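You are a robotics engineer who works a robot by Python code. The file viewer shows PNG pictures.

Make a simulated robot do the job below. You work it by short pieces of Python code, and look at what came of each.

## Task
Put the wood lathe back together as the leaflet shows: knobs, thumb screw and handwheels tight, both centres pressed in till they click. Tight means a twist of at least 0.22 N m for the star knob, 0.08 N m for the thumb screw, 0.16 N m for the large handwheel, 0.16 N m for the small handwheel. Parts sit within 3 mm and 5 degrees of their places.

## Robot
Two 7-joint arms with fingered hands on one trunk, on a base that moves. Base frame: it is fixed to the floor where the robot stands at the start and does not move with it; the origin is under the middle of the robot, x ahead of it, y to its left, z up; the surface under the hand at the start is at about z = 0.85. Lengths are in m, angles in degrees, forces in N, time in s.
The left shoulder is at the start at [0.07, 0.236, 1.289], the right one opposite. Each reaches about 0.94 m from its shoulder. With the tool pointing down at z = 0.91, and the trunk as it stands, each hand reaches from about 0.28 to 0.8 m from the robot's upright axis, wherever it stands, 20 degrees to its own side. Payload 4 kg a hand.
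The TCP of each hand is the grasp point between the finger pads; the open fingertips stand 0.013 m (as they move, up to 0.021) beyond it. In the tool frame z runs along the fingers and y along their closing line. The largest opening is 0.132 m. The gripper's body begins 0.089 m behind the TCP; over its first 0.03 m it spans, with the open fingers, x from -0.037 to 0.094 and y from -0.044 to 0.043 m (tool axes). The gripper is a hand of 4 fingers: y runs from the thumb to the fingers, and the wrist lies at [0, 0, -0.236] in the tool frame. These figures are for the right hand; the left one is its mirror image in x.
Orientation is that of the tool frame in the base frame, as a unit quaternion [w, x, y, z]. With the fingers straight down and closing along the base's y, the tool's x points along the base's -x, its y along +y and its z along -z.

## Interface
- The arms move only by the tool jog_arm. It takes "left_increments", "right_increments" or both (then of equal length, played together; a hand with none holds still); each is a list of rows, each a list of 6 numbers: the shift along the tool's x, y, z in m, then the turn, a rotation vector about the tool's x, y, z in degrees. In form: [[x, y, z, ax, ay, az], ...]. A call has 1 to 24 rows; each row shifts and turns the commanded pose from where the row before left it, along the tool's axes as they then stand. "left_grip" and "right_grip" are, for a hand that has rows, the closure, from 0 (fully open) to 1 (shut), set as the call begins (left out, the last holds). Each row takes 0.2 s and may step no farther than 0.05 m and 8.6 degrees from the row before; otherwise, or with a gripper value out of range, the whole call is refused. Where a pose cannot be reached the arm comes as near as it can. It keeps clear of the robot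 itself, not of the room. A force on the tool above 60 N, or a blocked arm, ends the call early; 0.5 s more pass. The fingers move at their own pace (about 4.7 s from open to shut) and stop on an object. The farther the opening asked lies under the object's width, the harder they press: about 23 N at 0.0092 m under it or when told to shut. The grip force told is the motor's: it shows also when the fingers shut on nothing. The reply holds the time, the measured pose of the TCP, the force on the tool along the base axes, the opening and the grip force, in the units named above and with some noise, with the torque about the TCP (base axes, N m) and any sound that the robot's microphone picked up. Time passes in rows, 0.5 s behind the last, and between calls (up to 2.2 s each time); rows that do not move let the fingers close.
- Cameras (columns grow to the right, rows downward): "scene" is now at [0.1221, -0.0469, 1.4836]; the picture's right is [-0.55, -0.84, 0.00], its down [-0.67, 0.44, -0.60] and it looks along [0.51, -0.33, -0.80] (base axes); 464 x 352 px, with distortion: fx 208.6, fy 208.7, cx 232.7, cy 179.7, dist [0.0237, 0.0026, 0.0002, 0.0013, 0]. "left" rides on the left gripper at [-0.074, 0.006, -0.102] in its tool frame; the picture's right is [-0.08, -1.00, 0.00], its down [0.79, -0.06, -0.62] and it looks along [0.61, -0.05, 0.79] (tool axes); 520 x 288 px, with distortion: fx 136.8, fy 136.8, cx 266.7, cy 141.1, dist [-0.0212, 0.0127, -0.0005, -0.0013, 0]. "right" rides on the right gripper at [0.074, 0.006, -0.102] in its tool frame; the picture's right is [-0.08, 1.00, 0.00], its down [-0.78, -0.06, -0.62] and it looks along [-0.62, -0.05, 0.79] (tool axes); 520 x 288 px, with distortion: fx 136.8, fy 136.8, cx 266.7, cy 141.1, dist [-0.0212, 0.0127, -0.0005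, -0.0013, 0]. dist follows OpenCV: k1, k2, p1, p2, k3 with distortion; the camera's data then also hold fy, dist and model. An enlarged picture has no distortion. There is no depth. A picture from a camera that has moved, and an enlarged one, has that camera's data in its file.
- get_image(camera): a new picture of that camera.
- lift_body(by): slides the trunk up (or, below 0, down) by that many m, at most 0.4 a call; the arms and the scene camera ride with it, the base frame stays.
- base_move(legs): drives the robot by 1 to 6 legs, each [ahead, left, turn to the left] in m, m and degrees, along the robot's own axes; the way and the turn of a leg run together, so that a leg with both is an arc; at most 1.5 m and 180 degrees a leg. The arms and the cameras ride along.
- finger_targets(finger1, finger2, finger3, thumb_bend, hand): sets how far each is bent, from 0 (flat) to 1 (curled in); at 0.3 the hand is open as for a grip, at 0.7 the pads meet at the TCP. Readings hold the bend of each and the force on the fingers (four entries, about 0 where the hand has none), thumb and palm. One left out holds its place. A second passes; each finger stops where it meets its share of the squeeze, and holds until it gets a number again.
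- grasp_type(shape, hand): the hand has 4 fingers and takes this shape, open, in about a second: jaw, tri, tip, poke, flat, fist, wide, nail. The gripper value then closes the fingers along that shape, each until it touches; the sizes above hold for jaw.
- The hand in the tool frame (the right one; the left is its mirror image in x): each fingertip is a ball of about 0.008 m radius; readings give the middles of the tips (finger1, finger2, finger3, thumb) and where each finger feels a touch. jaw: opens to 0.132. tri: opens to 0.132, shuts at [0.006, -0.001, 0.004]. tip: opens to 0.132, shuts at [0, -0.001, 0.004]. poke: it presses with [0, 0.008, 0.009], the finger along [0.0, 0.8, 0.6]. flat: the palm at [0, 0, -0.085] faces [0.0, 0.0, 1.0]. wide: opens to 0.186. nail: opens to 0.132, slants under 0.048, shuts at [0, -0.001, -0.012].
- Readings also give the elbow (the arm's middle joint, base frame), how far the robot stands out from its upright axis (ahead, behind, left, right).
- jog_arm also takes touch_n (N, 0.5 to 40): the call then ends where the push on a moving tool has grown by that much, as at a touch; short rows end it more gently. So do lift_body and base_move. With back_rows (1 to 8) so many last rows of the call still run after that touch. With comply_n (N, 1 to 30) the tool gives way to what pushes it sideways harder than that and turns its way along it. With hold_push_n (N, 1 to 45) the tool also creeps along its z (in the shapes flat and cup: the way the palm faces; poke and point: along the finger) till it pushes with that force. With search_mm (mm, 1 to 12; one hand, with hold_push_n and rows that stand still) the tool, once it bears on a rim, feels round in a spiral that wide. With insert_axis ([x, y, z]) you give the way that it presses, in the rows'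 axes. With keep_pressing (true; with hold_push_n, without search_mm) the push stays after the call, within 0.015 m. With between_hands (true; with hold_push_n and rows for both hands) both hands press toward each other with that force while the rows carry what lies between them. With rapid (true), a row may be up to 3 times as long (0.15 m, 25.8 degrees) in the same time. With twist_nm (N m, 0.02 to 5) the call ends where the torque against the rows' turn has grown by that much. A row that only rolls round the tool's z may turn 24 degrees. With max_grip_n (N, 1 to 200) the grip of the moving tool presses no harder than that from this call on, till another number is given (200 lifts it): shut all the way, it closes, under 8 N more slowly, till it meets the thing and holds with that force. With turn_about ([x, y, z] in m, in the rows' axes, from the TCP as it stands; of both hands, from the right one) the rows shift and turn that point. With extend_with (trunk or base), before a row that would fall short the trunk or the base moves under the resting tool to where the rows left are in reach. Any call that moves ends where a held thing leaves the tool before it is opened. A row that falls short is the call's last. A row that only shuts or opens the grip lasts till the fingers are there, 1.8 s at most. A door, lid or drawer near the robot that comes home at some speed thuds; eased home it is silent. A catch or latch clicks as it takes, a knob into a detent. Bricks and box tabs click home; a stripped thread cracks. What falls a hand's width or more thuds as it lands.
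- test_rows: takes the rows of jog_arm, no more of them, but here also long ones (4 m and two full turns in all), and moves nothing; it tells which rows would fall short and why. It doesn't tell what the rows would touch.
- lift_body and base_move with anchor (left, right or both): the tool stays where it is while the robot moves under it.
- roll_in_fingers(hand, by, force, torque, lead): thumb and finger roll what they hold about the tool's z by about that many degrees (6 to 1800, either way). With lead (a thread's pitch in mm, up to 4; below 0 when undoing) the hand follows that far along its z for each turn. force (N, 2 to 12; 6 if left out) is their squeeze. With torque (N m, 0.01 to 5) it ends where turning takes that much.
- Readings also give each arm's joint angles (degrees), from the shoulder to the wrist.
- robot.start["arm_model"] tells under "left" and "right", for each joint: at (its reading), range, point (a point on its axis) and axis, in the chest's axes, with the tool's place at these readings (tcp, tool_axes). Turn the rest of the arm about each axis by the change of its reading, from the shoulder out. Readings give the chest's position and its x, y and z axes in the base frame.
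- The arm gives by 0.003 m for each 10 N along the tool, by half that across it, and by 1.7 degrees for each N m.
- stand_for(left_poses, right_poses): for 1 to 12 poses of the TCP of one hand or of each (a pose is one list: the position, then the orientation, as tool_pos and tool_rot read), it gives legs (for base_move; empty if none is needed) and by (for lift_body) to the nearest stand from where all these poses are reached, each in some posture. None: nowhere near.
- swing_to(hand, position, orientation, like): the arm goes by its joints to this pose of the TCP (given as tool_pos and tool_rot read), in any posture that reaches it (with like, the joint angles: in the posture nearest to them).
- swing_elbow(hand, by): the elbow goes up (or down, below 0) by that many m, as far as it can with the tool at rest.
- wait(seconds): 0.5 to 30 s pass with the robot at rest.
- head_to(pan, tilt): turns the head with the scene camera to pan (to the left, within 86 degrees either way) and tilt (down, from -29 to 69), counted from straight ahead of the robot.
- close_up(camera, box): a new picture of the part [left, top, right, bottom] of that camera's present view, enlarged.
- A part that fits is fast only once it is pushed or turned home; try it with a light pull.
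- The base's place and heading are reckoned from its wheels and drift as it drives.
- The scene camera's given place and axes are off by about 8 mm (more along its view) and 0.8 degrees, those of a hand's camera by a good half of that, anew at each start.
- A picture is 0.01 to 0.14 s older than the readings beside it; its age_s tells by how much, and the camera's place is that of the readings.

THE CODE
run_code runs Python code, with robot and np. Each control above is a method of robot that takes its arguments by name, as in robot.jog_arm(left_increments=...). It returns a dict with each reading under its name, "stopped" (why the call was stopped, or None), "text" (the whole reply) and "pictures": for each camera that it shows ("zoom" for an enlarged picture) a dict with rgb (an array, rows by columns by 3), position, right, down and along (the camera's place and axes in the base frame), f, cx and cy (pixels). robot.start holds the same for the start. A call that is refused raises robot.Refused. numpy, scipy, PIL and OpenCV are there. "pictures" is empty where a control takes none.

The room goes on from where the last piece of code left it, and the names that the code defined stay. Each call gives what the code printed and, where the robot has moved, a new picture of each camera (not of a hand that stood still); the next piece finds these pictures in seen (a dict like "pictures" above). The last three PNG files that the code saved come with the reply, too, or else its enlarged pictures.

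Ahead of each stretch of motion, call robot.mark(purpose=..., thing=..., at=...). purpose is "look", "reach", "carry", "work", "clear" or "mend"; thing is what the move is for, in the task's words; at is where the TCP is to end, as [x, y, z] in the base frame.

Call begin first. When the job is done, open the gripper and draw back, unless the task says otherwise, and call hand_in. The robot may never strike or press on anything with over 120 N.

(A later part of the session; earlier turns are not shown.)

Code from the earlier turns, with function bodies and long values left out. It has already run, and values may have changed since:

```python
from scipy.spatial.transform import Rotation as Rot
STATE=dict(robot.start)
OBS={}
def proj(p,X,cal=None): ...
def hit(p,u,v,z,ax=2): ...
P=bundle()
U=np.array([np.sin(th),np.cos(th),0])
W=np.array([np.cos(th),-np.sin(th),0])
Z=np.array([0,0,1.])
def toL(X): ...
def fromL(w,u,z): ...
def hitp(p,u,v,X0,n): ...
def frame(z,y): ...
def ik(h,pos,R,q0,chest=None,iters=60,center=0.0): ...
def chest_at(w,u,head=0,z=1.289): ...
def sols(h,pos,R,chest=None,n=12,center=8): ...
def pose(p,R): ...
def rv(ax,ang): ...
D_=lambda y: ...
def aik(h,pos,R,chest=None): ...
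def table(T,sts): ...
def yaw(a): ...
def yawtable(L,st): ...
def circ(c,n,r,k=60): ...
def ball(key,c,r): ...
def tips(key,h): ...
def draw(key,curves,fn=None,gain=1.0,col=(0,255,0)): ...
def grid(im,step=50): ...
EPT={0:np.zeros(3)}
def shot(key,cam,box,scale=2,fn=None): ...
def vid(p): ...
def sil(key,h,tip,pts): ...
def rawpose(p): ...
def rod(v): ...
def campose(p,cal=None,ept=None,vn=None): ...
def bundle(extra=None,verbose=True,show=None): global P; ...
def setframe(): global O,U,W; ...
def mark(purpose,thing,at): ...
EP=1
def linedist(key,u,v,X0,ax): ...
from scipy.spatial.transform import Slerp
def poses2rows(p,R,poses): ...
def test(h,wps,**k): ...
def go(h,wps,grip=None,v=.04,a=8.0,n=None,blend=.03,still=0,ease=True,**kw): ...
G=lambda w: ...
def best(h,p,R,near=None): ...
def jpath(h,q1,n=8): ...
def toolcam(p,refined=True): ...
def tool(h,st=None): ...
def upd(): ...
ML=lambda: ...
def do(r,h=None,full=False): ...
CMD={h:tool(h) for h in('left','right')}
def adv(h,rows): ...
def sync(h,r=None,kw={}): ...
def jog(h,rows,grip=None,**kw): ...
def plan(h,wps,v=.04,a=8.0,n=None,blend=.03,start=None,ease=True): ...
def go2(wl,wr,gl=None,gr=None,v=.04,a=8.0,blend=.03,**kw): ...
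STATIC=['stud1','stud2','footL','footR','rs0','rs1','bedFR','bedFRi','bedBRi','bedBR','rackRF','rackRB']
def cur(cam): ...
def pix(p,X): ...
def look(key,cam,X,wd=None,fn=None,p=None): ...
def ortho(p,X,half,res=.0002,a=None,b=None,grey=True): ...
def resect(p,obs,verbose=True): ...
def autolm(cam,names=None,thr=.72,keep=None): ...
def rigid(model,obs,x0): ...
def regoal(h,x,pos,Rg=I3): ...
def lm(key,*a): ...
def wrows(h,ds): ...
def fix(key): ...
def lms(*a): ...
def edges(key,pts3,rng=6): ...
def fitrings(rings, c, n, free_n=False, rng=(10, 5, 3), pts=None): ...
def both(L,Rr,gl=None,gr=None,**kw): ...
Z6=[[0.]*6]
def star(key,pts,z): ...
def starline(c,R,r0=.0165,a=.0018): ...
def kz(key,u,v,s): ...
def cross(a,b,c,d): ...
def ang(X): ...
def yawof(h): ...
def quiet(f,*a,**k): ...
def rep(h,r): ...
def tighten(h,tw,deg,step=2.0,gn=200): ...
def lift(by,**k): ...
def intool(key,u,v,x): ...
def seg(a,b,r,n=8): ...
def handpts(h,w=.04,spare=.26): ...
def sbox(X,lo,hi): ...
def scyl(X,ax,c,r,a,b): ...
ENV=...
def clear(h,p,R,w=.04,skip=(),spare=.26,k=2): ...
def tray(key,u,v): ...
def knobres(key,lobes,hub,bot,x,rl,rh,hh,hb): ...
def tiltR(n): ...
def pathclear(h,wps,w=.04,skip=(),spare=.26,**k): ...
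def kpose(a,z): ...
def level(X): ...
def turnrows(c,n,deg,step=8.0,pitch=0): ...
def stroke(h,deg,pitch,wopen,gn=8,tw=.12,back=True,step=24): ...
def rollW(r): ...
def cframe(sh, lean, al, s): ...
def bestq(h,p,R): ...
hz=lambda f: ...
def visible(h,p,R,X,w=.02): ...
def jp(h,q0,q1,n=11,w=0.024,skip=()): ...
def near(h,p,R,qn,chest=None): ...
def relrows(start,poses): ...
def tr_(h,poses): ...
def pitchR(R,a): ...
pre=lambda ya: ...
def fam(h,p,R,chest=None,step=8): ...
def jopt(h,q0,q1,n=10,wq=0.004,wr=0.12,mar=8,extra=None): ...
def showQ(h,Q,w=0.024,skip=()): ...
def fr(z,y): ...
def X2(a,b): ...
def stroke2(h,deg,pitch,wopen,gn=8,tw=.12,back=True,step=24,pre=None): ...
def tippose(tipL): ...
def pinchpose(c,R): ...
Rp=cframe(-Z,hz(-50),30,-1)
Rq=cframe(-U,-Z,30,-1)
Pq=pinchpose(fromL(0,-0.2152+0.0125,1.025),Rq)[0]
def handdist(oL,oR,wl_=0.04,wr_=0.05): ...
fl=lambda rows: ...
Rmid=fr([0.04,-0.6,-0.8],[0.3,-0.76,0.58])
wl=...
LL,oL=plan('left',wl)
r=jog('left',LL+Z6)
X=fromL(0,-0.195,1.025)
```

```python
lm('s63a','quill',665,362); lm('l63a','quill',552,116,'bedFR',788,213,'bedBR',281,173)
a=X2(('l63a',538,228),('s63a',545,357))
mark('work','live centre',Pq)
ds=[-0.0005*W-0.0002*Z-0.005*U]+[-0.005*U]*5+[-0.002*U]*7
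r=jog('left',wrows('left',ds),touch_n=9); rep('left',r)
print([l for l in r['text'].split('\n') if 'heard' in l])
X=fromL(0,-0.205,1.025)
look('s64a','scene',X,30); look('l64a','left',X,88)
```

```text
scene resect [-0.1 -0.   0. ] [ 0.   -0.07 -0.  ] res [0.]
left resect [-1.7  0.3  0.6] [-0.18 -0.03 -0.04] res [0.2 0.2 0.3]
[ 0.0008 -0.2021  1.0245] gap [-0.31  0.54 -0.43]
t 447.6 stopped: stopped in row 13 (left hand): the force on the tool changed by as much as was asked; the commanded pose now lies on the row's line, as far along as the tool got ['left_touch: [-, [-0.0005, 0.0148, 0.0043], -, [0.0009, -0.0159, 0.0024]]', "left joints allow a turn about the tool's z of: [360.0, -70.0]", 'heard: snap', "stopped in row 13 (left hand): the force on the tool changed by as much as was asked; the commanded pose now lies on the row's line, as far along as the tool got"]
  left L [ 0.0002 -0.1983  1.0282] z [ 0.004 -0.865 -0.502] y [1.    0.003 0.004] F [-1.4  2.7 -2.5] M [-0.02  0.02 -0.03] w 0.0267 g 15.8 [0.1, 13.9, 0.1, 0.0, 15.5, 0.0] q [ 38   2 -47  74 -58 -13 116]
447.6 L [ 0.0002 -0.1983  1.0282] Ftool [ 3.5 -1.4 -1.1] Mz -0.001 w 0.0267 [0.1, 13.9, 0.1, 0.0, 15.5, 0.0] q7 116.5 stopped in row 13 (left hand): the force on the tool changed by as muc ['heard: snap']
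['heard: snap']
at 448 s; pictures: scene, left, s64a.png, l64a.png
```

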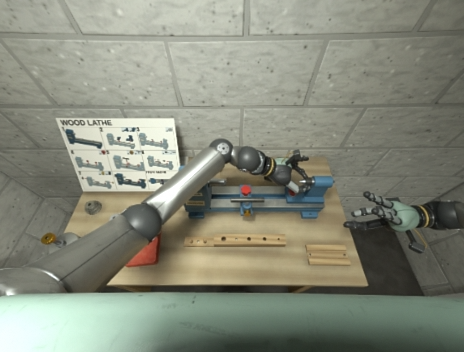

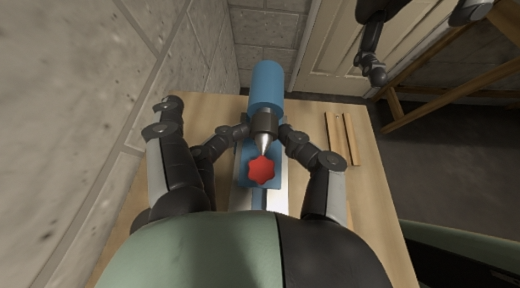

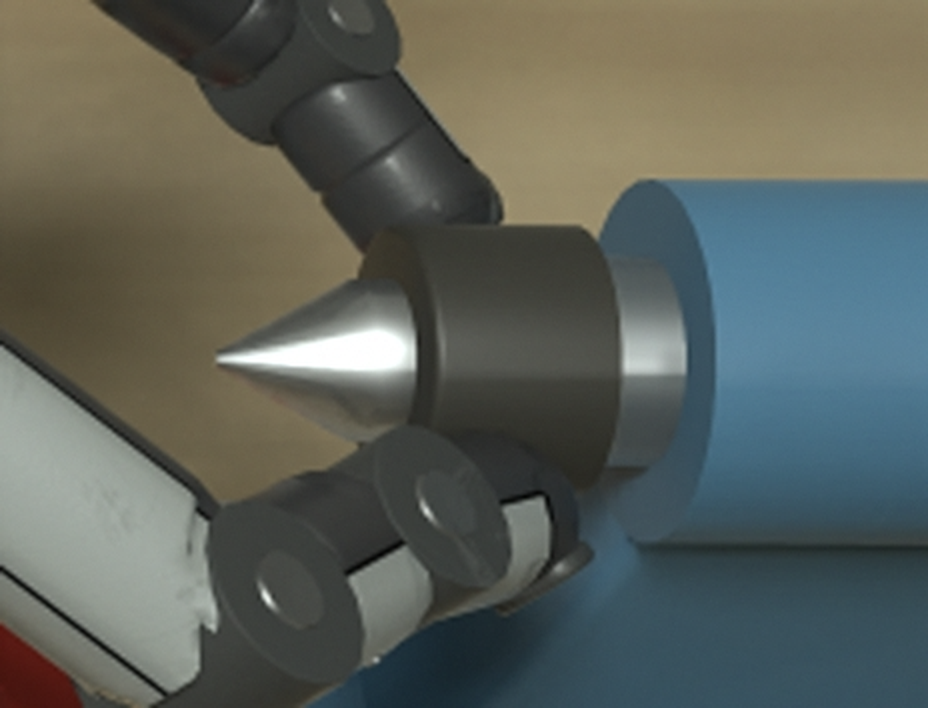

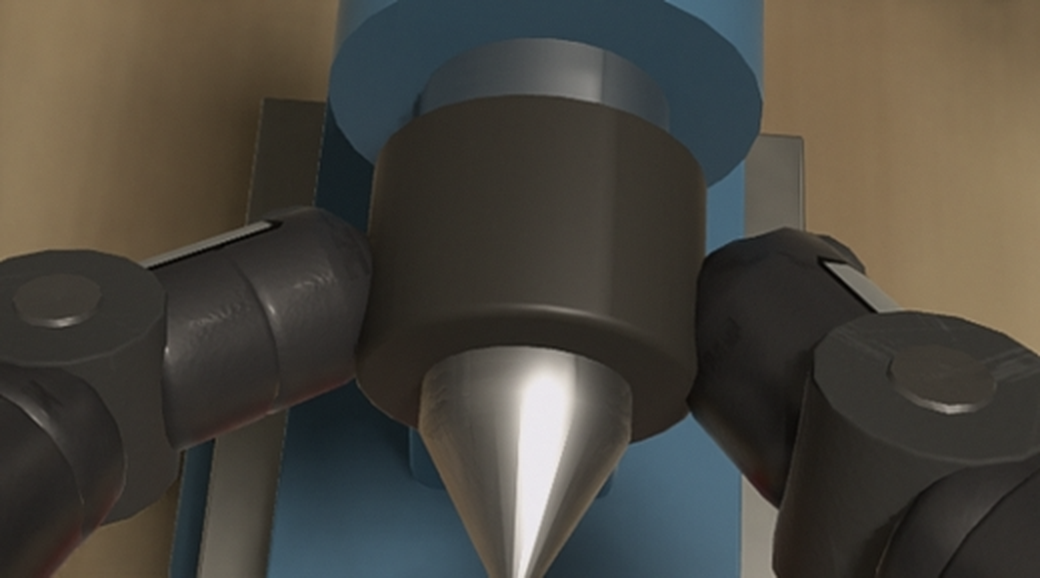

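```python
r=jog('left',wrows('left',[0.001*U]*3)+Z6*2,touch_n=5.5); rep('left',r)
print([l for l in r['text'].split('\n') if 'heard' in l])
look('s65a','scene',X,30)
look('r65a','right',fromL(0,-0.29,1.02),88)
look('s65b','scene',fromL(0.2,0.45,0.93),110)
print(proj('r65a',fromL(0,-0.295,1.025)))
```

```text
t 448.7 stopped: None ['left_mean force: [-1.26, -0.55, -4.53]', 'left_touch: [-, [0.0006, 0.0152, 0.0037], -, [0.0, -0.0151, 0.0039]]', 'right_mean force: [0.2, 0.06, -0.23]', "left joints allow a turn about the tool's z of: [360.0, -70.0]"]
  left L [ 0.0002 -0.198   1.0283] z [ 0.005 -0.866 -0.501] y [1.    0.003 0.004] F [-1.  -0.2 -4.3] M [ 0.02  0.02 -0.02] w 0.0268 g 16.2 [0.0, 13.7, 0.0, 0.0, 14.6, 0.1] q [ 38   2 -47  74 -58 -13 117]
448.7 L [ 0.0002 -0.198   1.0283] Ftool [ 3.6 -1.   2.3] Mz -0.009 w 0.0268 [0.0, 13.7, 0.0, 0.0, 14.6, 0.1] q7 116.6  []
[]
[553.0338 339.647 ]
at 449 s; pictures: scene, s65a.png, r65a.png, s65b.png
```

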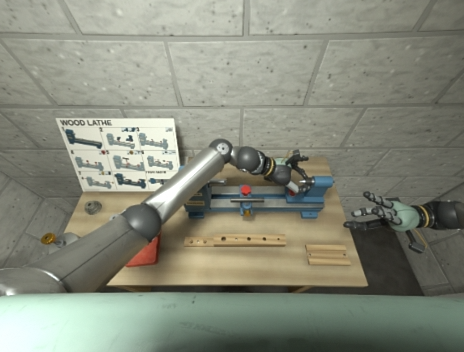

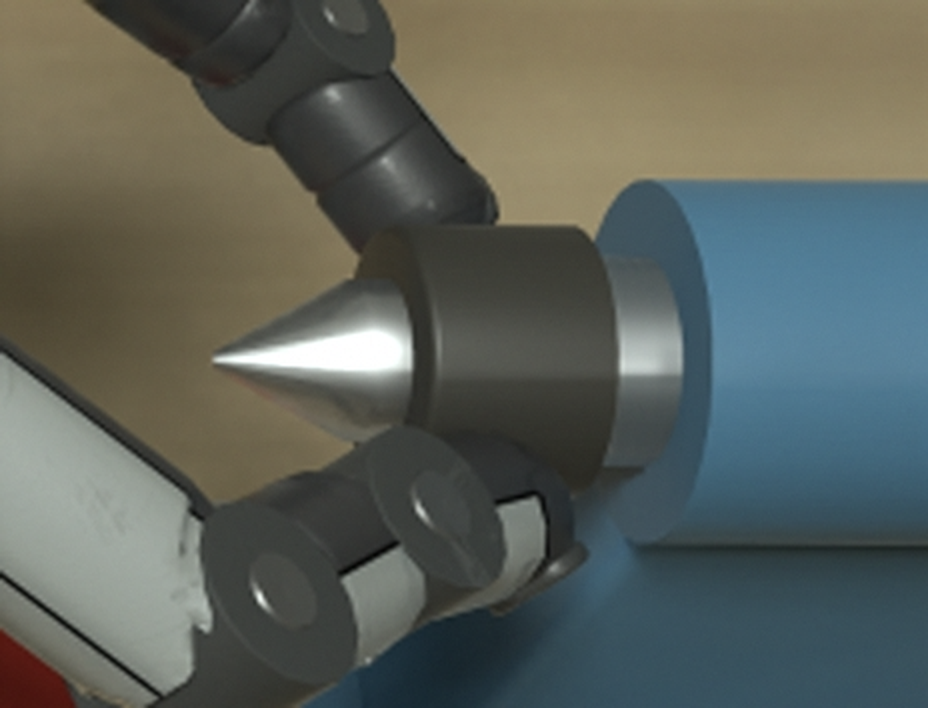

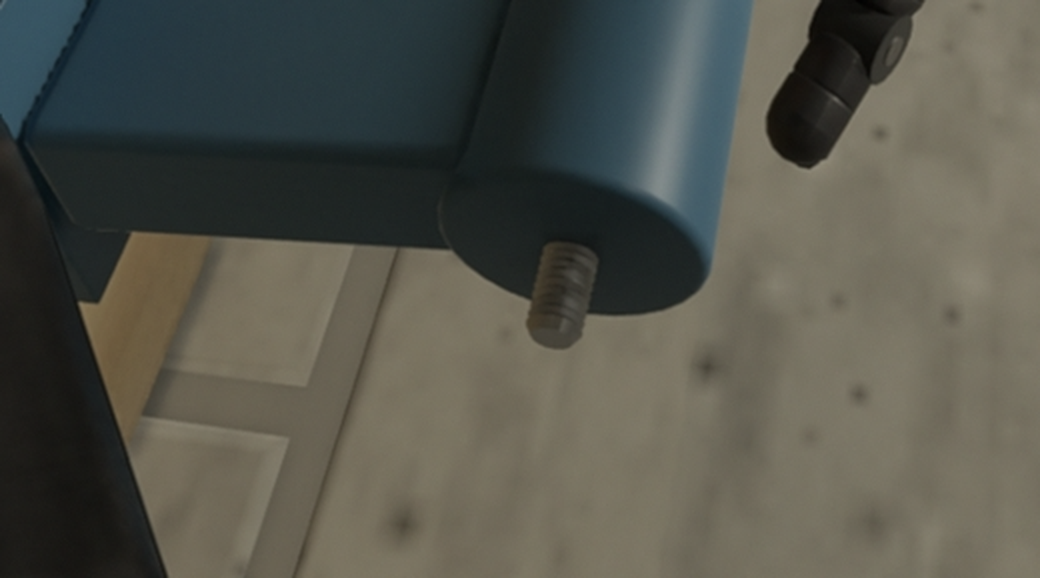

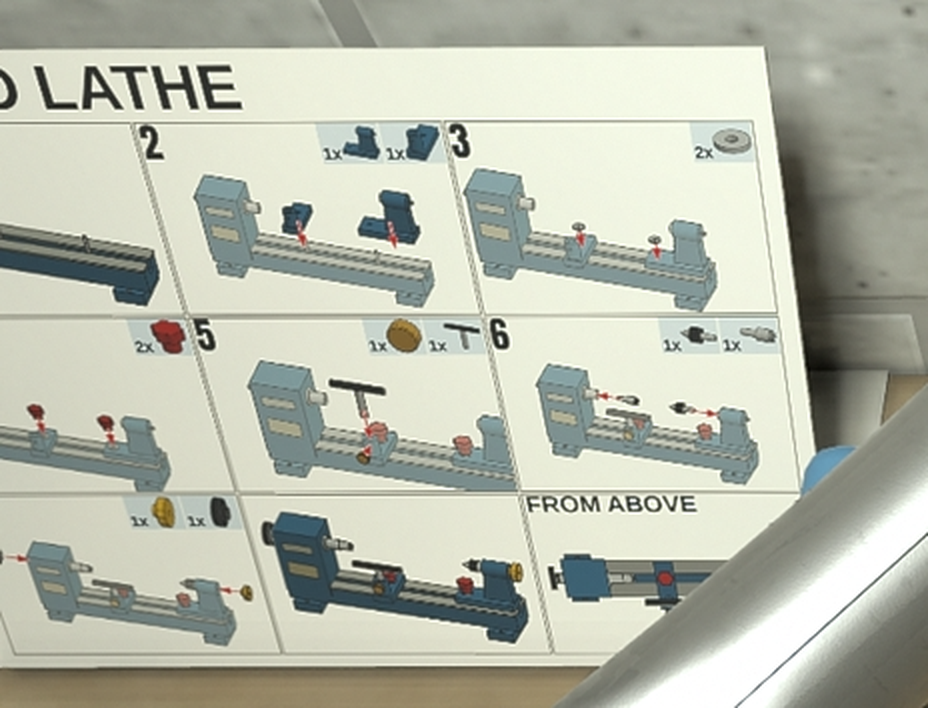

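```python
r=jog('left',wrows('left',[0.001*U-0.0002*Z]*2)+Z6*2); rep('left',r)
look('s66a','scene',X,30)
lm('r65a','quill',*proj('r65a',P['quill']))
print(toL(hitp('r65a',555,335,P['quill'],W)),toL(hitp('r65a',573,254,P['quill'],W)))
ENV['livec']=lambda X:np.minimum(scyl(X,1,(0,1.025),.0148,-.2152,-.195),scyl(X,1,(0,1.025),.006,-.195,-.176))
SW=fromL(0.1876,0.1162,0.8635); BW=fromL(0.1817,-0.0858,0.871)
for ya in [150,180,200,220,240,270]: print(ya,clear('left',SW,yaw(ya),0.056,k=3),clear('left',BW,yaw(ya),0.068,k=3))
ch=chest_at(-0.43,0.04,-13,1.32)
for nm,h,p,R in [('small','left',SW,yaw(200)),('big','left',BW,yaw(220)),('hoL','left',fromL(-0.05,-0.1,1.15),frame(-U,-W)),('hoR','right',fromL(-0.05,-0.1,1.15),frame(U,Z)),('plL','left',fromL(0,0.265,1.025),frame(-U,Z)),('plR','right',fromL(0,-0.305,1.025),frame(U,Z))]:
    q,m,e=aik(h,p,R,ch); print(nm,int(m[0]),q[0].round(),toL(ch[0]+ch[1]@e[0]).round(2))
```

```text
t 449.6 stopped: None ['left_mean force: [-0.92, -5.0, -4.87]', 'left_touch: [-, [0.0, 0.0154, 0.0037], -, [0.0005, -0.0152, 0.0031]]', 'right_mean force: [-0.01, 0.12, 0.26]', "left joints allow a turn about the tool's z of: [360.0, -70.0]"]
  left L [ 0.0012 -0.1986  1.0283] z [ 0.006 -0.866 -0.5  ] y [1.    0.003 0.005] F [-0.6 -4.4 -3.7] M [ 0.01 -0.02  0.02] w 0.0263 g 15.7 [0.1, 13.1, 0.0, 0.0, 13.2, 0.0] q [ 38   3 -46  74 -58 -13 117]
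449.6 L [ 0.0012 -0.1986  1.0283] Ftool [ 1.  -0.6  5.6] Mz 0.006 w 0.0263 [0.1, 13.1, 0.0, 0.0, 13.2, 0.0] q7 116.6  []
right resect [0. 0. 0.] [0. 0. 0.] res [0.]
[ 0.0001 -0.2943  1.0251] [ 0.0001 -0.2831  1.0251]
150 [(-1, 'table'), (18, 'wall'), (27, 'bed')] [(7, 'table'), (21, 'bed'), (23, 'wall')]
180 [(-1, 'table'), (11, 'wall'), (25, 'bed')] [(7, 'table'), (16, 'wall'), (19, 'bed')]
200 [(-1, 'table'), (14, 'wall'), (23, 'bed')] [(7, 'table'), (18, 'bed'), (19, 'wall')]
220 [(-1, 'table'), (23, 'wall'), (34, 'bed')] [(7, 'table'), (28, 'wall'), (29, 'bed')]
240 [(-1, 'table'), (16, 'wall'), (47, 'head')] [(7, 'table'), (22, 'wall'), (51, 'bed')]
270 [(-1, 'table'), (9, 'wall'), (42, 'head')] [(7, 'table'), (15, 'wall'), (58, 'bed')]
small 24 [  92.   26. -123.   77.  -59.    9.   -4.] [0.03 0.31 1.32]
big 17 [  86.   -6. -118.   44.  -67.   16.   17.] [0.01 0.12 1.28]
hoL 12 [  2.  11.  -4. 132. -71.  -3. -46.] [-0.25  0.31  0.98]
hoR 30 [ 28.  51. -30. 114. -53.  46.  46.] [-0.35 -0.49  1.13]
plL 43 [ 37.  89. -92. 100.  30.  68.  63.] [-0.21  0.59  1.29]
plR 25 [  67.   58. -104.   70.    0.   89.   55.] [-0.29 -0.52  1.23]
at 450 s; pictures: scene, s66a.png
```

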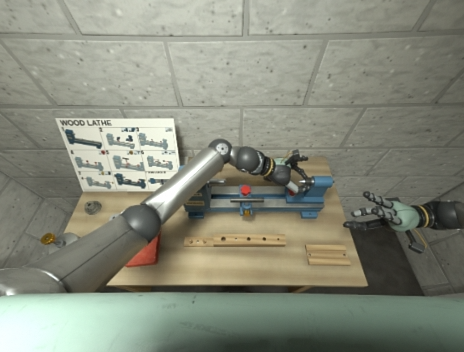

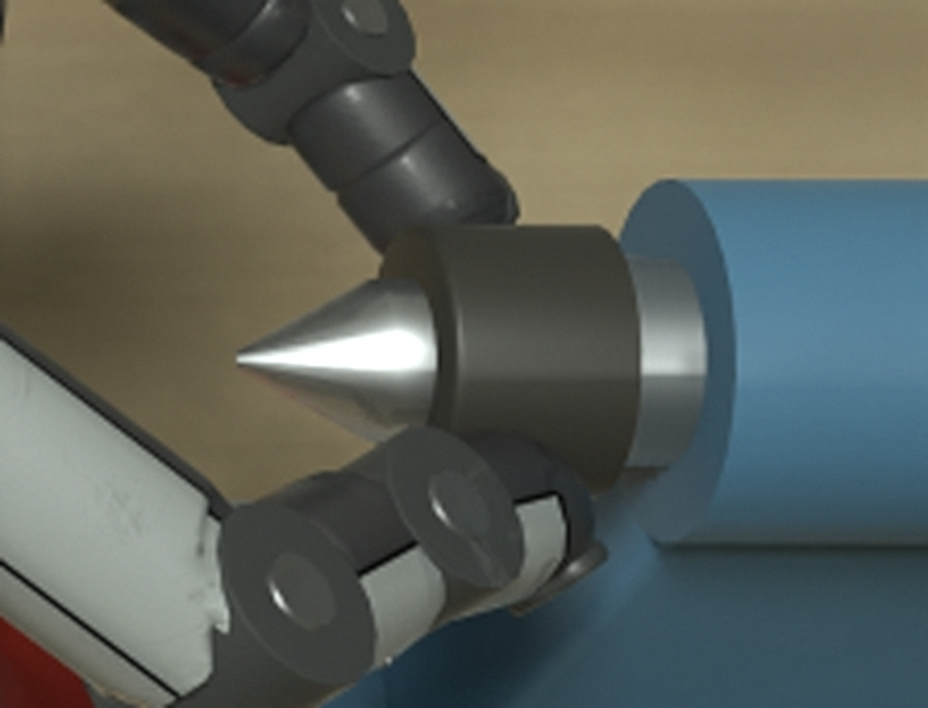

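```python
for uv in [(695,5),(715,5),(800,170),(828,205),(880,400),(860,480)]:
    print(uv,[toL(hitp('r40',*uv,fromL(0,uu,0),U)).round(3) for uu in(-0.05,0.13)])
for uv in [(300,5),(310,70),(340,170),(100,5),(100,50),(100,220)]:
    print(uv,[toL(hitp('l40',*uv,fromL(0,uu,0),U)).round(3) for uu in(-0.05,0.13)])
print('chest front',[toL(hit('s40',464,590,z)).round(3) for z in(1.45,1.5)], toL(np.array(STATE['chest position'])))
```

```text
(695, 5) [array([-0.502, -0.05 ,  0.417]), array([-0.699,  0.13 ,  0.013])]
(715, 5) [array([-0.541, -0.05 ,  0.423]), array([-0.758,  0.13 ,  0.023])]
(800, 170) [array([-0.536, -0.05 ,  0.857]), array([-0.751,  0.13 ,  0.699])]
(828, 205) [array([-0.548, -0.05 ,  0.919]), array([-0.77 ,  0.13 ,  0.795])]
(880, 400) [array([-0.496, -0.05 ,  1.159]), array([-0.688,  0.13 ,  1.169])]
(860, 480) [array([-0.444, -0.05 ,  1.226]), array([-0.608,  0.13 ,  1.274])]
(300, 5) [array([ 1.166, -0.05 ,  3.261]), array([0.034, 0.13 , 1.396])]
(310, 70) [array([-3.533, -0.05 , -4.231]), array([-0.627,  0.13 ,  0.341])]
(340, 170) [array([-0.575, -0.05 ,  0.433]), array([-0.211,  0.13 ,  0.998])]
(100, 5) [array([ 3.89 , -0.05 ,  4.667]), array([0.418, 0.13 , 1.594])]
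(100, 50) [array([-7.002, -0.05 , -4.575]), array([-1.115,  0.13 ,  0.293])]
(100, 220) [array([-0.746, -0.05 ,  0.733]), array([-0.235,  0.13 ,  1.04 ])]
chest front [array([-0.37 ,  0.046,  1.45 ]), array([-0.375,  0.045,  1.5  ])] [-0.5085  0.0379  1.4112]
at 450 s; pictures: none, as the robot has not moved
```

```python
pl,Rl_=CMD['left']
wl=[(pl+0.03*U+0.035*Z,Rl_),(fromL(0.02,0.0,1.13),Slerp([0,1],Rot.from_matrix([Rl_,yaw(233)]))(0.45).as_matrix()),(fromL(0.059,0.235,1.12),yaw(233))]
pathclear('left',wl,0.056); LL,oL=plan('left',wl,a=8.4,n=20); LL=Z6*4+LL; print(np.linalg.norm(np.array(LL)[:,3:],axis=1).max())
t=robot.test_rows(left_increments=fl(LL))['text']; print(t[:200])
if t.startswith('every') and np.linalg.norm(np.array(LL)[:,3:],axis=1).max()<8.6:
    mark('clear','live centre',wl[-1][0])
    r=jog('left',LL,grip=G(0.056)); rep('left',r)
    look('s67a','scene',fromL(0,-0.05,1.0),150)
```

```text
least clearance (16, 'livec') row 1 of 19
7.590407306035276
every row is in reach
left fingertips at the last pose, as now bent (base frame): [[0.546, -0.127, 1.116], [0.605, -0.097, 1.114], [0.575, -0.163, 1.12], [0.632, -0.067, 1.116]]
t 456.5 stopped: None ["left joints allow a turn about the tool's z of: [200.0, -150.0]"]
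  left L [0.0575 0.2388 1.1186] z [-0.01  -0.003 -1.   ] y [-0.599 -0.8    0.008] F [ 0.1 -0.4  0.3] M [ 0.04 -0.03  0.03] w 0.0552 g 0.1 [0.1, 0.1, 0.1, 0.0, 0.0, 0.0] q [ 113   30 -122   94  -69   19   24]
456.5 L [0.0575 0.2388 1.1186] Ftool [ 0.3  0.2 -0.3] Mz -0.03 w 0.0552 [0.1, 0.1, 0.1, 0.0, 0.0, 0.0] q7 24.5  []
at 457 s; pictures: scene, left, s67a.png
```

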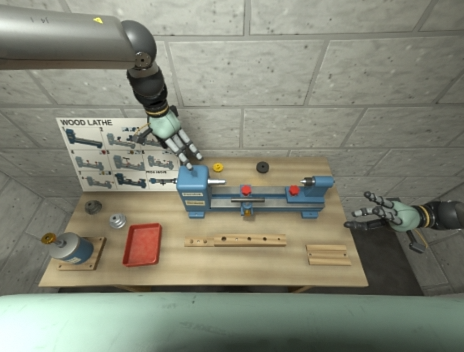

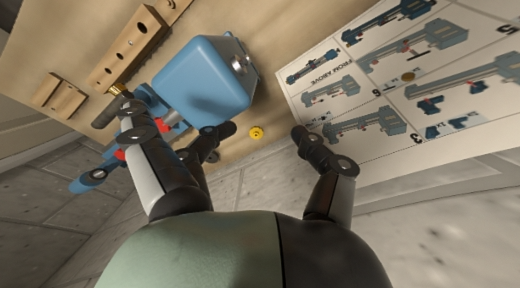

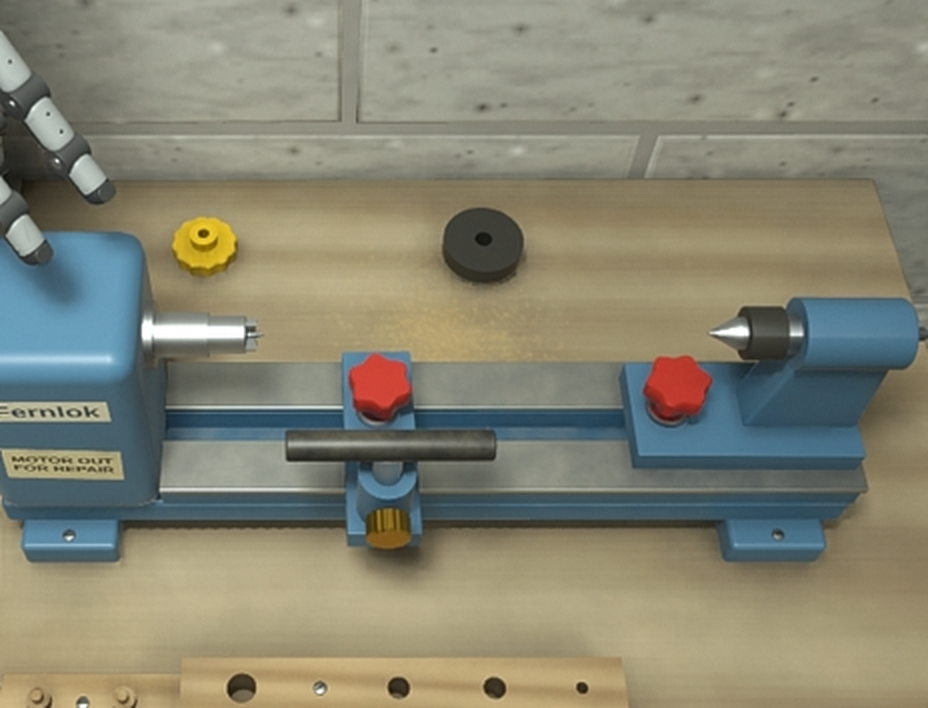

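```python
autolm('left'); 
look('l67a','left',fromL(0,0.245,1.025),88)
look('l67b','left',P['smallw'],88)
look('s67b','scene',P['smallw'],30)
print(proj('l67a',fromL(0,0.25,1.025)),proj('l67b',P['smallw']),proj('s67b',P['smallw']),STATIC)
```

```text
['rackRB'] left resect [-0.   0.3  0. ] [-0.06  0.   -0.07] res [0.]
[559.3029 269.3773] [531.0672 298.5194] [482.3392 370.2581] ['stud1', 'stud2', 'footL', 'footR', 'rs0', 'rs1', 'bedFR', 'bedFRi', 'bedBRi', 'bedBR', 'rackRF', 'rackRB']
at 457 s; pictures: l67a.png, l67b.png, s67b.png
```

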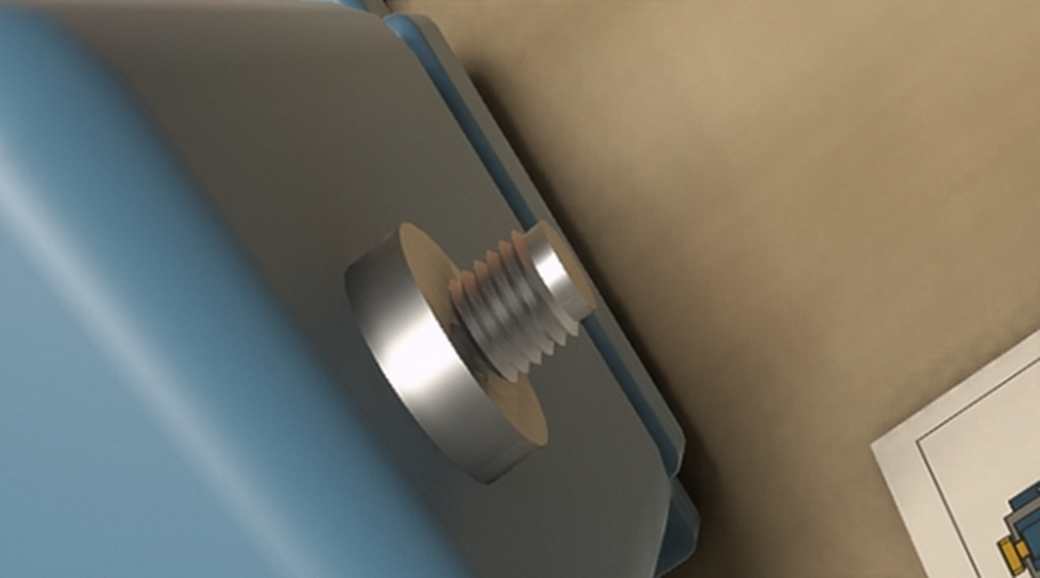

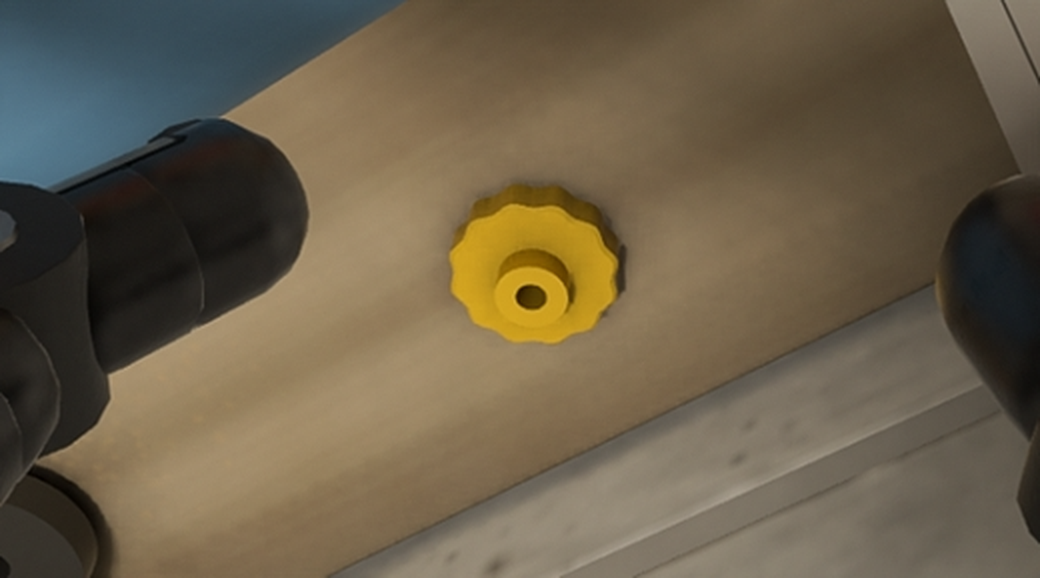

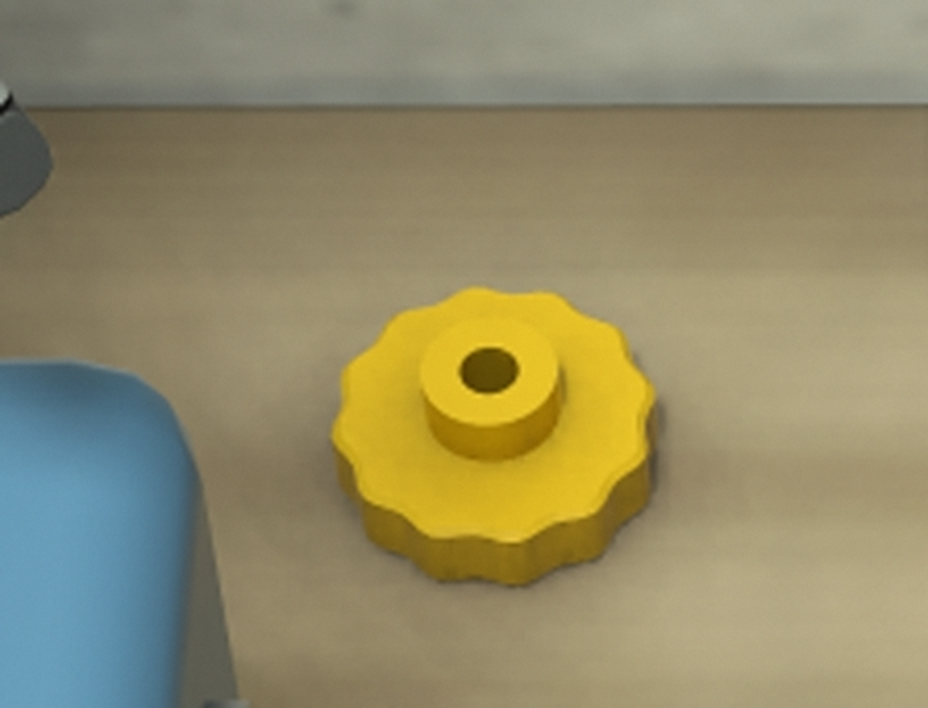

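```python
lm('s67b','smallw',489,370); 
lms('smallw','l67b',531,297)
print('stud',toL(hit('l67a',569,268,1.025)),toL(hit('l67a',473,335,1.025)))
for uv in [(333,437),(655,400),(516,543),(477,288),(441,537),(548,293)]:
    d=toL(hit('s67b',*uv,0.862))-toL(P['smallw']); print(round(np.hypot(*d[:2])*1000,1),round(np.degrees(np.arctan2(d[1],d[0]))%30,1))
PL={k:toL(v) for k,v in P.items()}
PL['tstud']=np.array([0.0001,-0.2945,1.025]); 
mark('reach','small handwheel',SW)
r=do(robot.base_move(legs=[[0.085,0.02,-13]]),['left','right'])
if not r['stopped']:
    for h in CMD: CMD[h]=tool(h)
    r=lift(-0.09)
EP+=1; EPT[EP]=np.zeros(3)
print(STATE['robot x, y, heading'],toL(np.array(STATE['chest position'])))
shot('s68','scene',[0,0,464,352])
```

```text
scene resect [-0.1  0.  -0. ] [-0.   -0.05 -0.  ] res [0.]
left resect [-0.   0.3  0. ] [-0.1  -0.   -0.01] res [0.]
stud [0.0007 0.251  1.025 ] [0.0001 0.2378 1.025 ]
23.8 11.1
23.8 5.1
24.2 10.1
23.3 8.3
23.7 13.7
23.3 11.9
t 458.4 stopped: None []
  left L [0.1761 0.1139 1.1186] z [-0.01 -0.   -1.  ] y [-0.764 -0.645  0.008] F [0.5 0.7 0.5] M [-0.02  0.01  0.02] w 0.0552 g 0.0 [0.0, 0.0, 0.0, 0.1, 0.0, 0.1] q [ 113   30 -122   94  -69   19   25]
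  right L [-0.1464 -0.354   1.0617] z [ 0.225  0.962 -0.153] y [0.035 0.149 0.988] F [ 0.7  0.6 -0.5] M [0.02 0.01 0.  ] w 0.0579 g 0.0 [0.0, 0.0, 0.0, 0.1, 0.0, 0.0] q [ 54  83 -98  91 -23  76  24]
t 460.0 stopped: None []
  left L [0.176  0.1139 1.03  ] z [-0.008 -0.003 -1.   ] y [-0.765 -0.644  0.008] F [-0.3  0.1 -0.3] M [0.03 0.02 0.  ] w 0.0552 g 0.1 [0.0, 0.0, 0.0, 0.1, 0.1, 0.0] q [ 113   30 -122   94  -69   19   25]
  right L [-0.148  -0.3529  0.9706] z [ 0.228  0.962 -0.152] y [0.036 0.147 0.988] F [ 0.3 -0.3  0.5] M [ 0.   -0.01  0.02] w 0.0579 g 0.0 [0.0, 0.1, 0.1, 0.0, 0.0, 0.0] q [ 53  83 -97  90 -23  76  24]
[0.1212, -0.2243, -19.0] [-0.4209  0.0499  1.3219]
at 460 s; pictures: scene, right, left, s68.png
```

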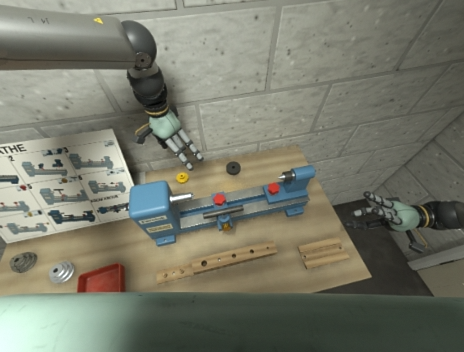

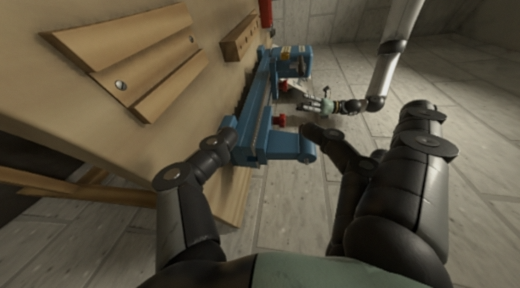

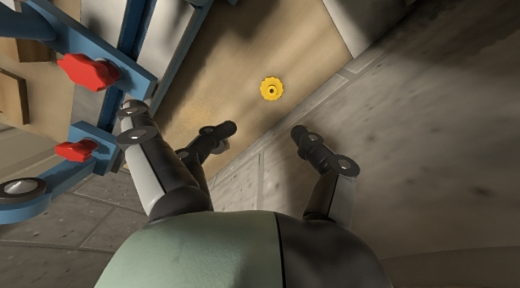

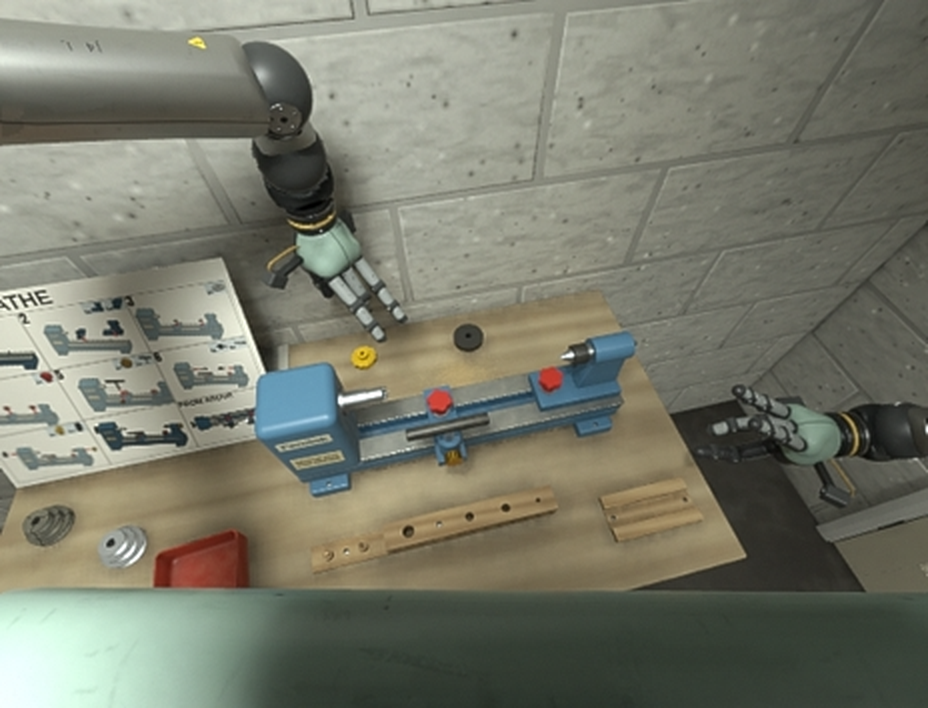

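```python
STATIC=['footL','footR','rs0','rs1','bedFR','rackRF','rackRB','bigw','smallw','peg1','peg2']
autolm('scene',keep='s68')
for n in STATIC:
    o_=[o for o in OBS[n] if o[0]=='s68'+n]
    if o_: print(n,((toL(hit(*o_[0],P[n][2]))-PL[n])*1000).round(1))
look('l68a','left',P['smallw'],88); look('s68a','scene',fromL(0.18,0.015,0.87),78); look('r68a','right',fromL(0,-0.29,0.98),88)
print(proj('l68a',P['smallw']),proj('s68a',P['smallw']),proj('s68a',P['bigw']),proj('r68a',P['bedFR']),proj('r68a',fromL(*PL['tstud'])))
```

```text
['footL', 'footR', 'rs0', 'bedFR', 'rackRF', 'rackRB', 'bigw', 'smallw'] scene resect [ 0.   0.6 -0.8] [-0.07 -0.04  0.05] res [0.2 0.3 0.3 0.6 0.3 0.2 0.3 0.4]
footL [0.1 0.2 0. ]
footR [-0.2  0.3  0. ]
rs0 [ 0.3 -0.1  0. ]
bedFR [0.6 0.  0. ]
rackRF [-0.3 -0.   0. ]
rackRB [ 0.1 -0.2  0. ]
bigw [-0.1 -0.3  0. ]
smallw [-0.4  0.1  0. ]
[528.2946 295.8172] [152.49   397.6941] [762.3261 296.4128] [160.9644 118.6626] [797.6166 334.2134]
at 460 s; pictures: l68a.png, s68a.png, r68a.png
```

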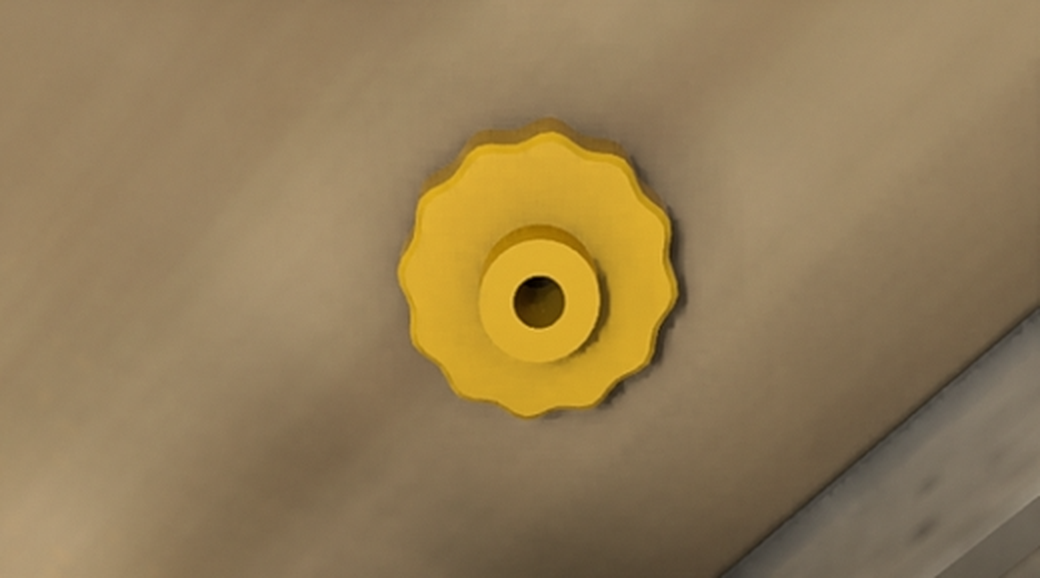

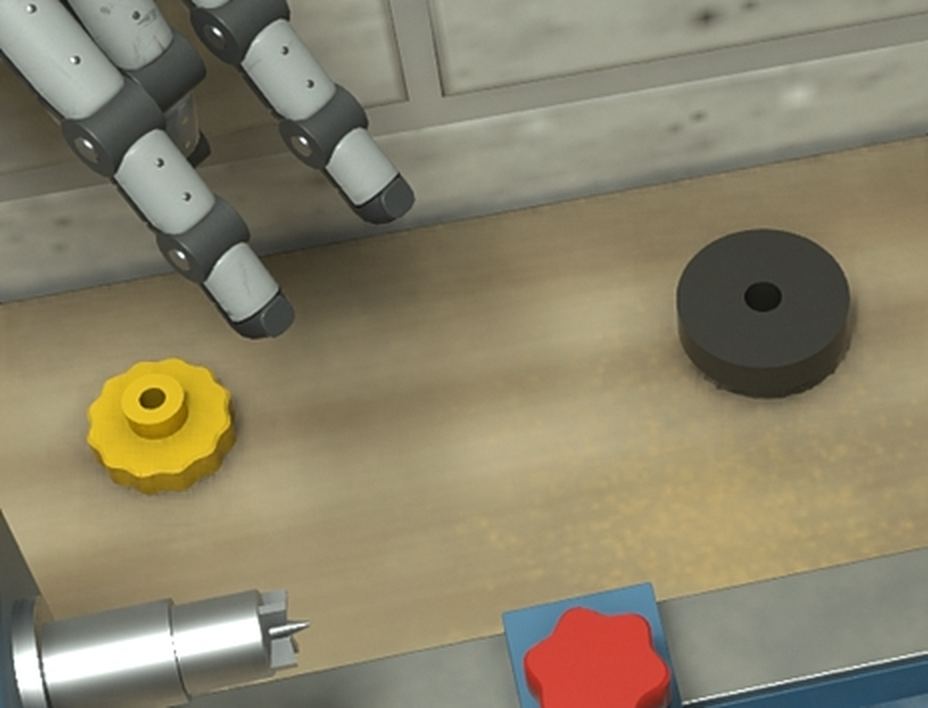

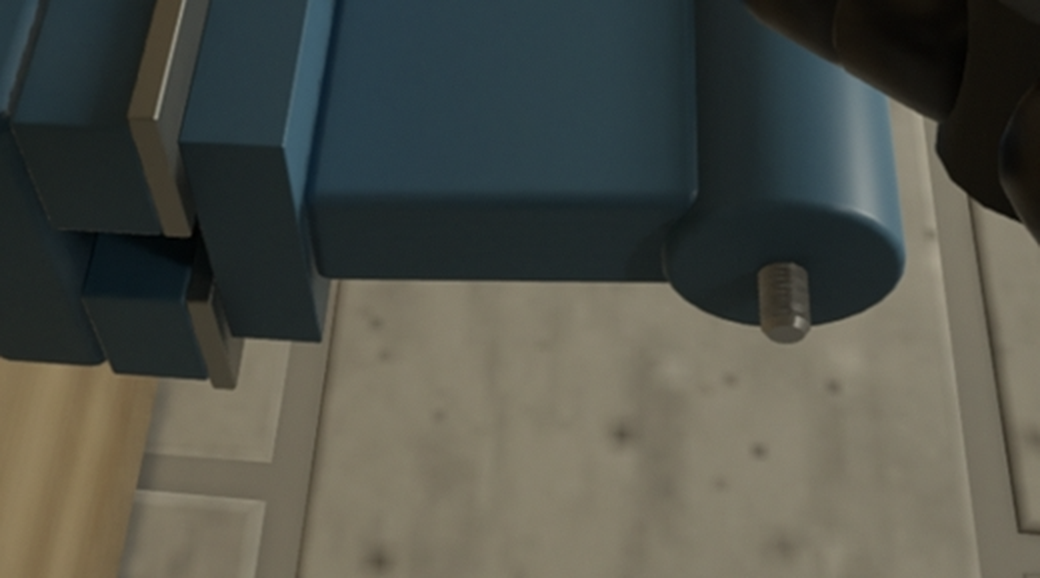

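```python
lm('l68a','smallw',539,302); fix('l68a')
for uv in [(398,274),(677,288),(547,132),(528,417)]:
    d=toL(hit('l68a',*uv,0.861))-toL(P['smallw']); print(round(np.hypot(*d[:2])*1000,1),round(np.degrees(np.arctan2(d[1],d[0]))%30,1))
Rs=yaw(234); SWp=pinchpose(fromL(0.1876,0.1162,0.859),Rs)[0]
wl=[(SWp+0.07*Z,Rs),(SWp+0.018*Z,Rs)]
pathclear('left',wl,0.056); t=tr_('left',wl+[(SWp,Rs)]); print(t)
if t.startswith('every'):
    r=go('left',wl,v=0.03,still=1); rep('left',r)
    look('l69a','left',SWp,100); look('s69a','scene',SWp,30); print(proj('l69a',P['smallw']))
```

```text
left resect [-1.  -0.5 -0.1] [ 0.08 -0.14 -0.04] res [0.1]
left fixed at [0.1746 0.1134 1.0297]
23.9 11.8
23.9 12.0
23.6 12.0
23.9 11.6
least clearance (17, 'table') row 5 of 5
every row is in reach
t 461.6 stopped: None ["left joints allow a turn about the tool's z of: [210.0, -150.0]"]
  left L [0.1898 0.1158 0.8807] z [-0.001  0.006 -1.   ] y [-0.589 -0.808 -0.004] F [ 0.4 -1.7 -0.6] M [ 0.   -0.03 -0.02] w 0.0552 g 0.0 [0.0, 0.1, 0.0, 0.0, 0.1, 0.0] q [  96   27 -125   83  -59    9   34]
461.6 L [0.1898 0.1158 0.8807] Ftool [1.3 1.1 0.6] Mz 0.02 w 0.0552 [0.0, 0.1, 0.0, 0.0, 0.1, 0.0] q7 34.3  []
[532.5099 334.8069]
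at 462 s; pictures: scene, left, l69a.png, s69a.png
```

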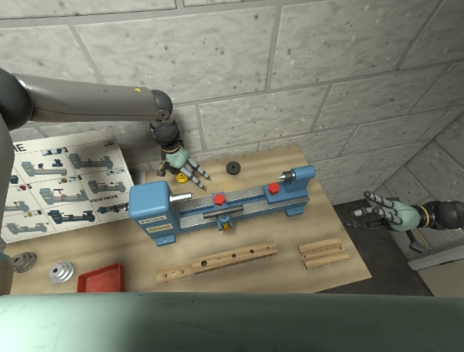

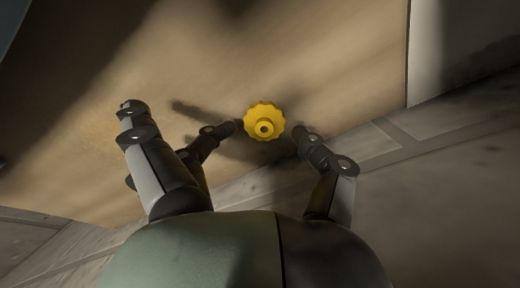

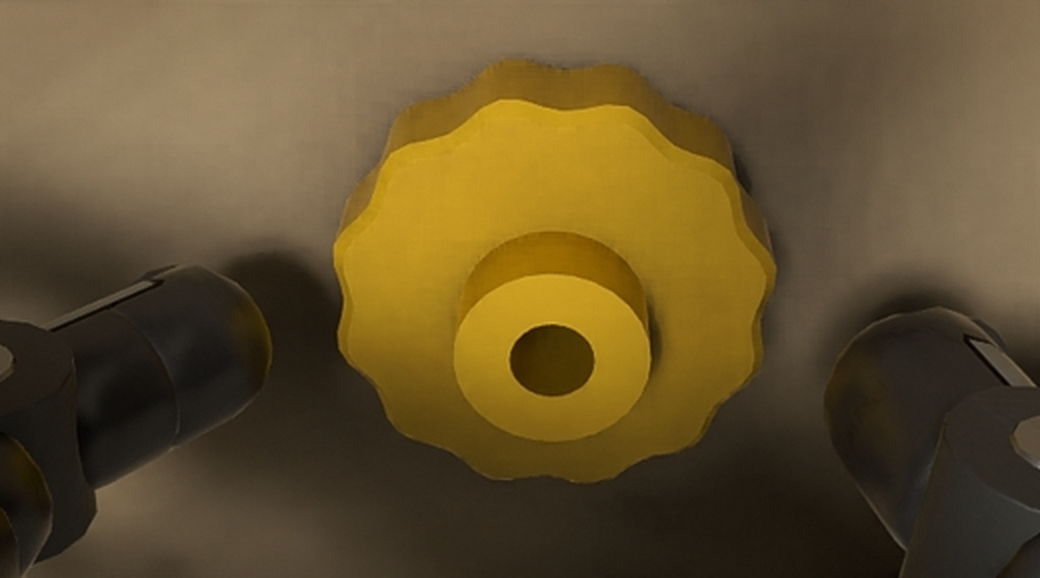

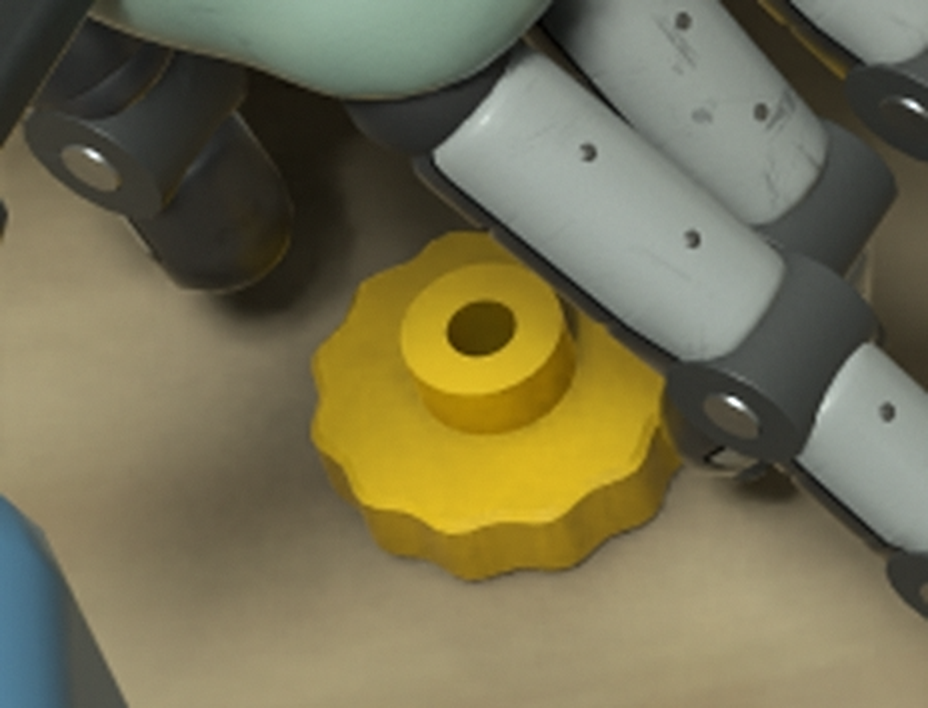

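```python
lm('s69a','smallw',481,328)
c,n=fitrings([('s69a',0,0.01),('s69a',0,0.0043)],P['smallw'],Z)
c0=hit('l69a',552,360,0.872)
c1,n=fitrings([('l69a',0,0.01),('l69a',0,0.0043)],c0,Z)
pt,Rt=toolcam('l69a'); print(toL(pt),'hub top in tool',Rt.T@(c1-pt),Rt.T@(c0-pt))
draw('l69a',[circ(c1,Z,0.01),circ(c1-0.01*Z,Z,0.01),circ(c1-0.011*Z,Z,0.024),circ(c1-0.022*Z,Z,0.024)]+tips('l69a','left'),gain=1.3)
pp=pt+P['smallw']-c1
draw('s69a',[ball('s69a',pp+Rt@np.array(STATE['left_fingertips'][i]),.008) for i in (1,3)],gain=1.5)
```

```text
scene resect [-0.1  0.1 -0. ] [-0.05 -0.04 -0.01] res [0.]
centre [0.1892 0.1165 0.8698] n [-0. -0.  1.] med res 0.089 178
centre [0.1909 0.1164 0.8726] n [-0.  0.  1.] med res 0.026 182
[0.1898 0.1158 0.8807] hub top in tool [ 0.0005 -0.0011  0.0081] [ 0.0008 -0.0011  0.0087]
at 462 s; pictures: l69a.png, s69a.png
```

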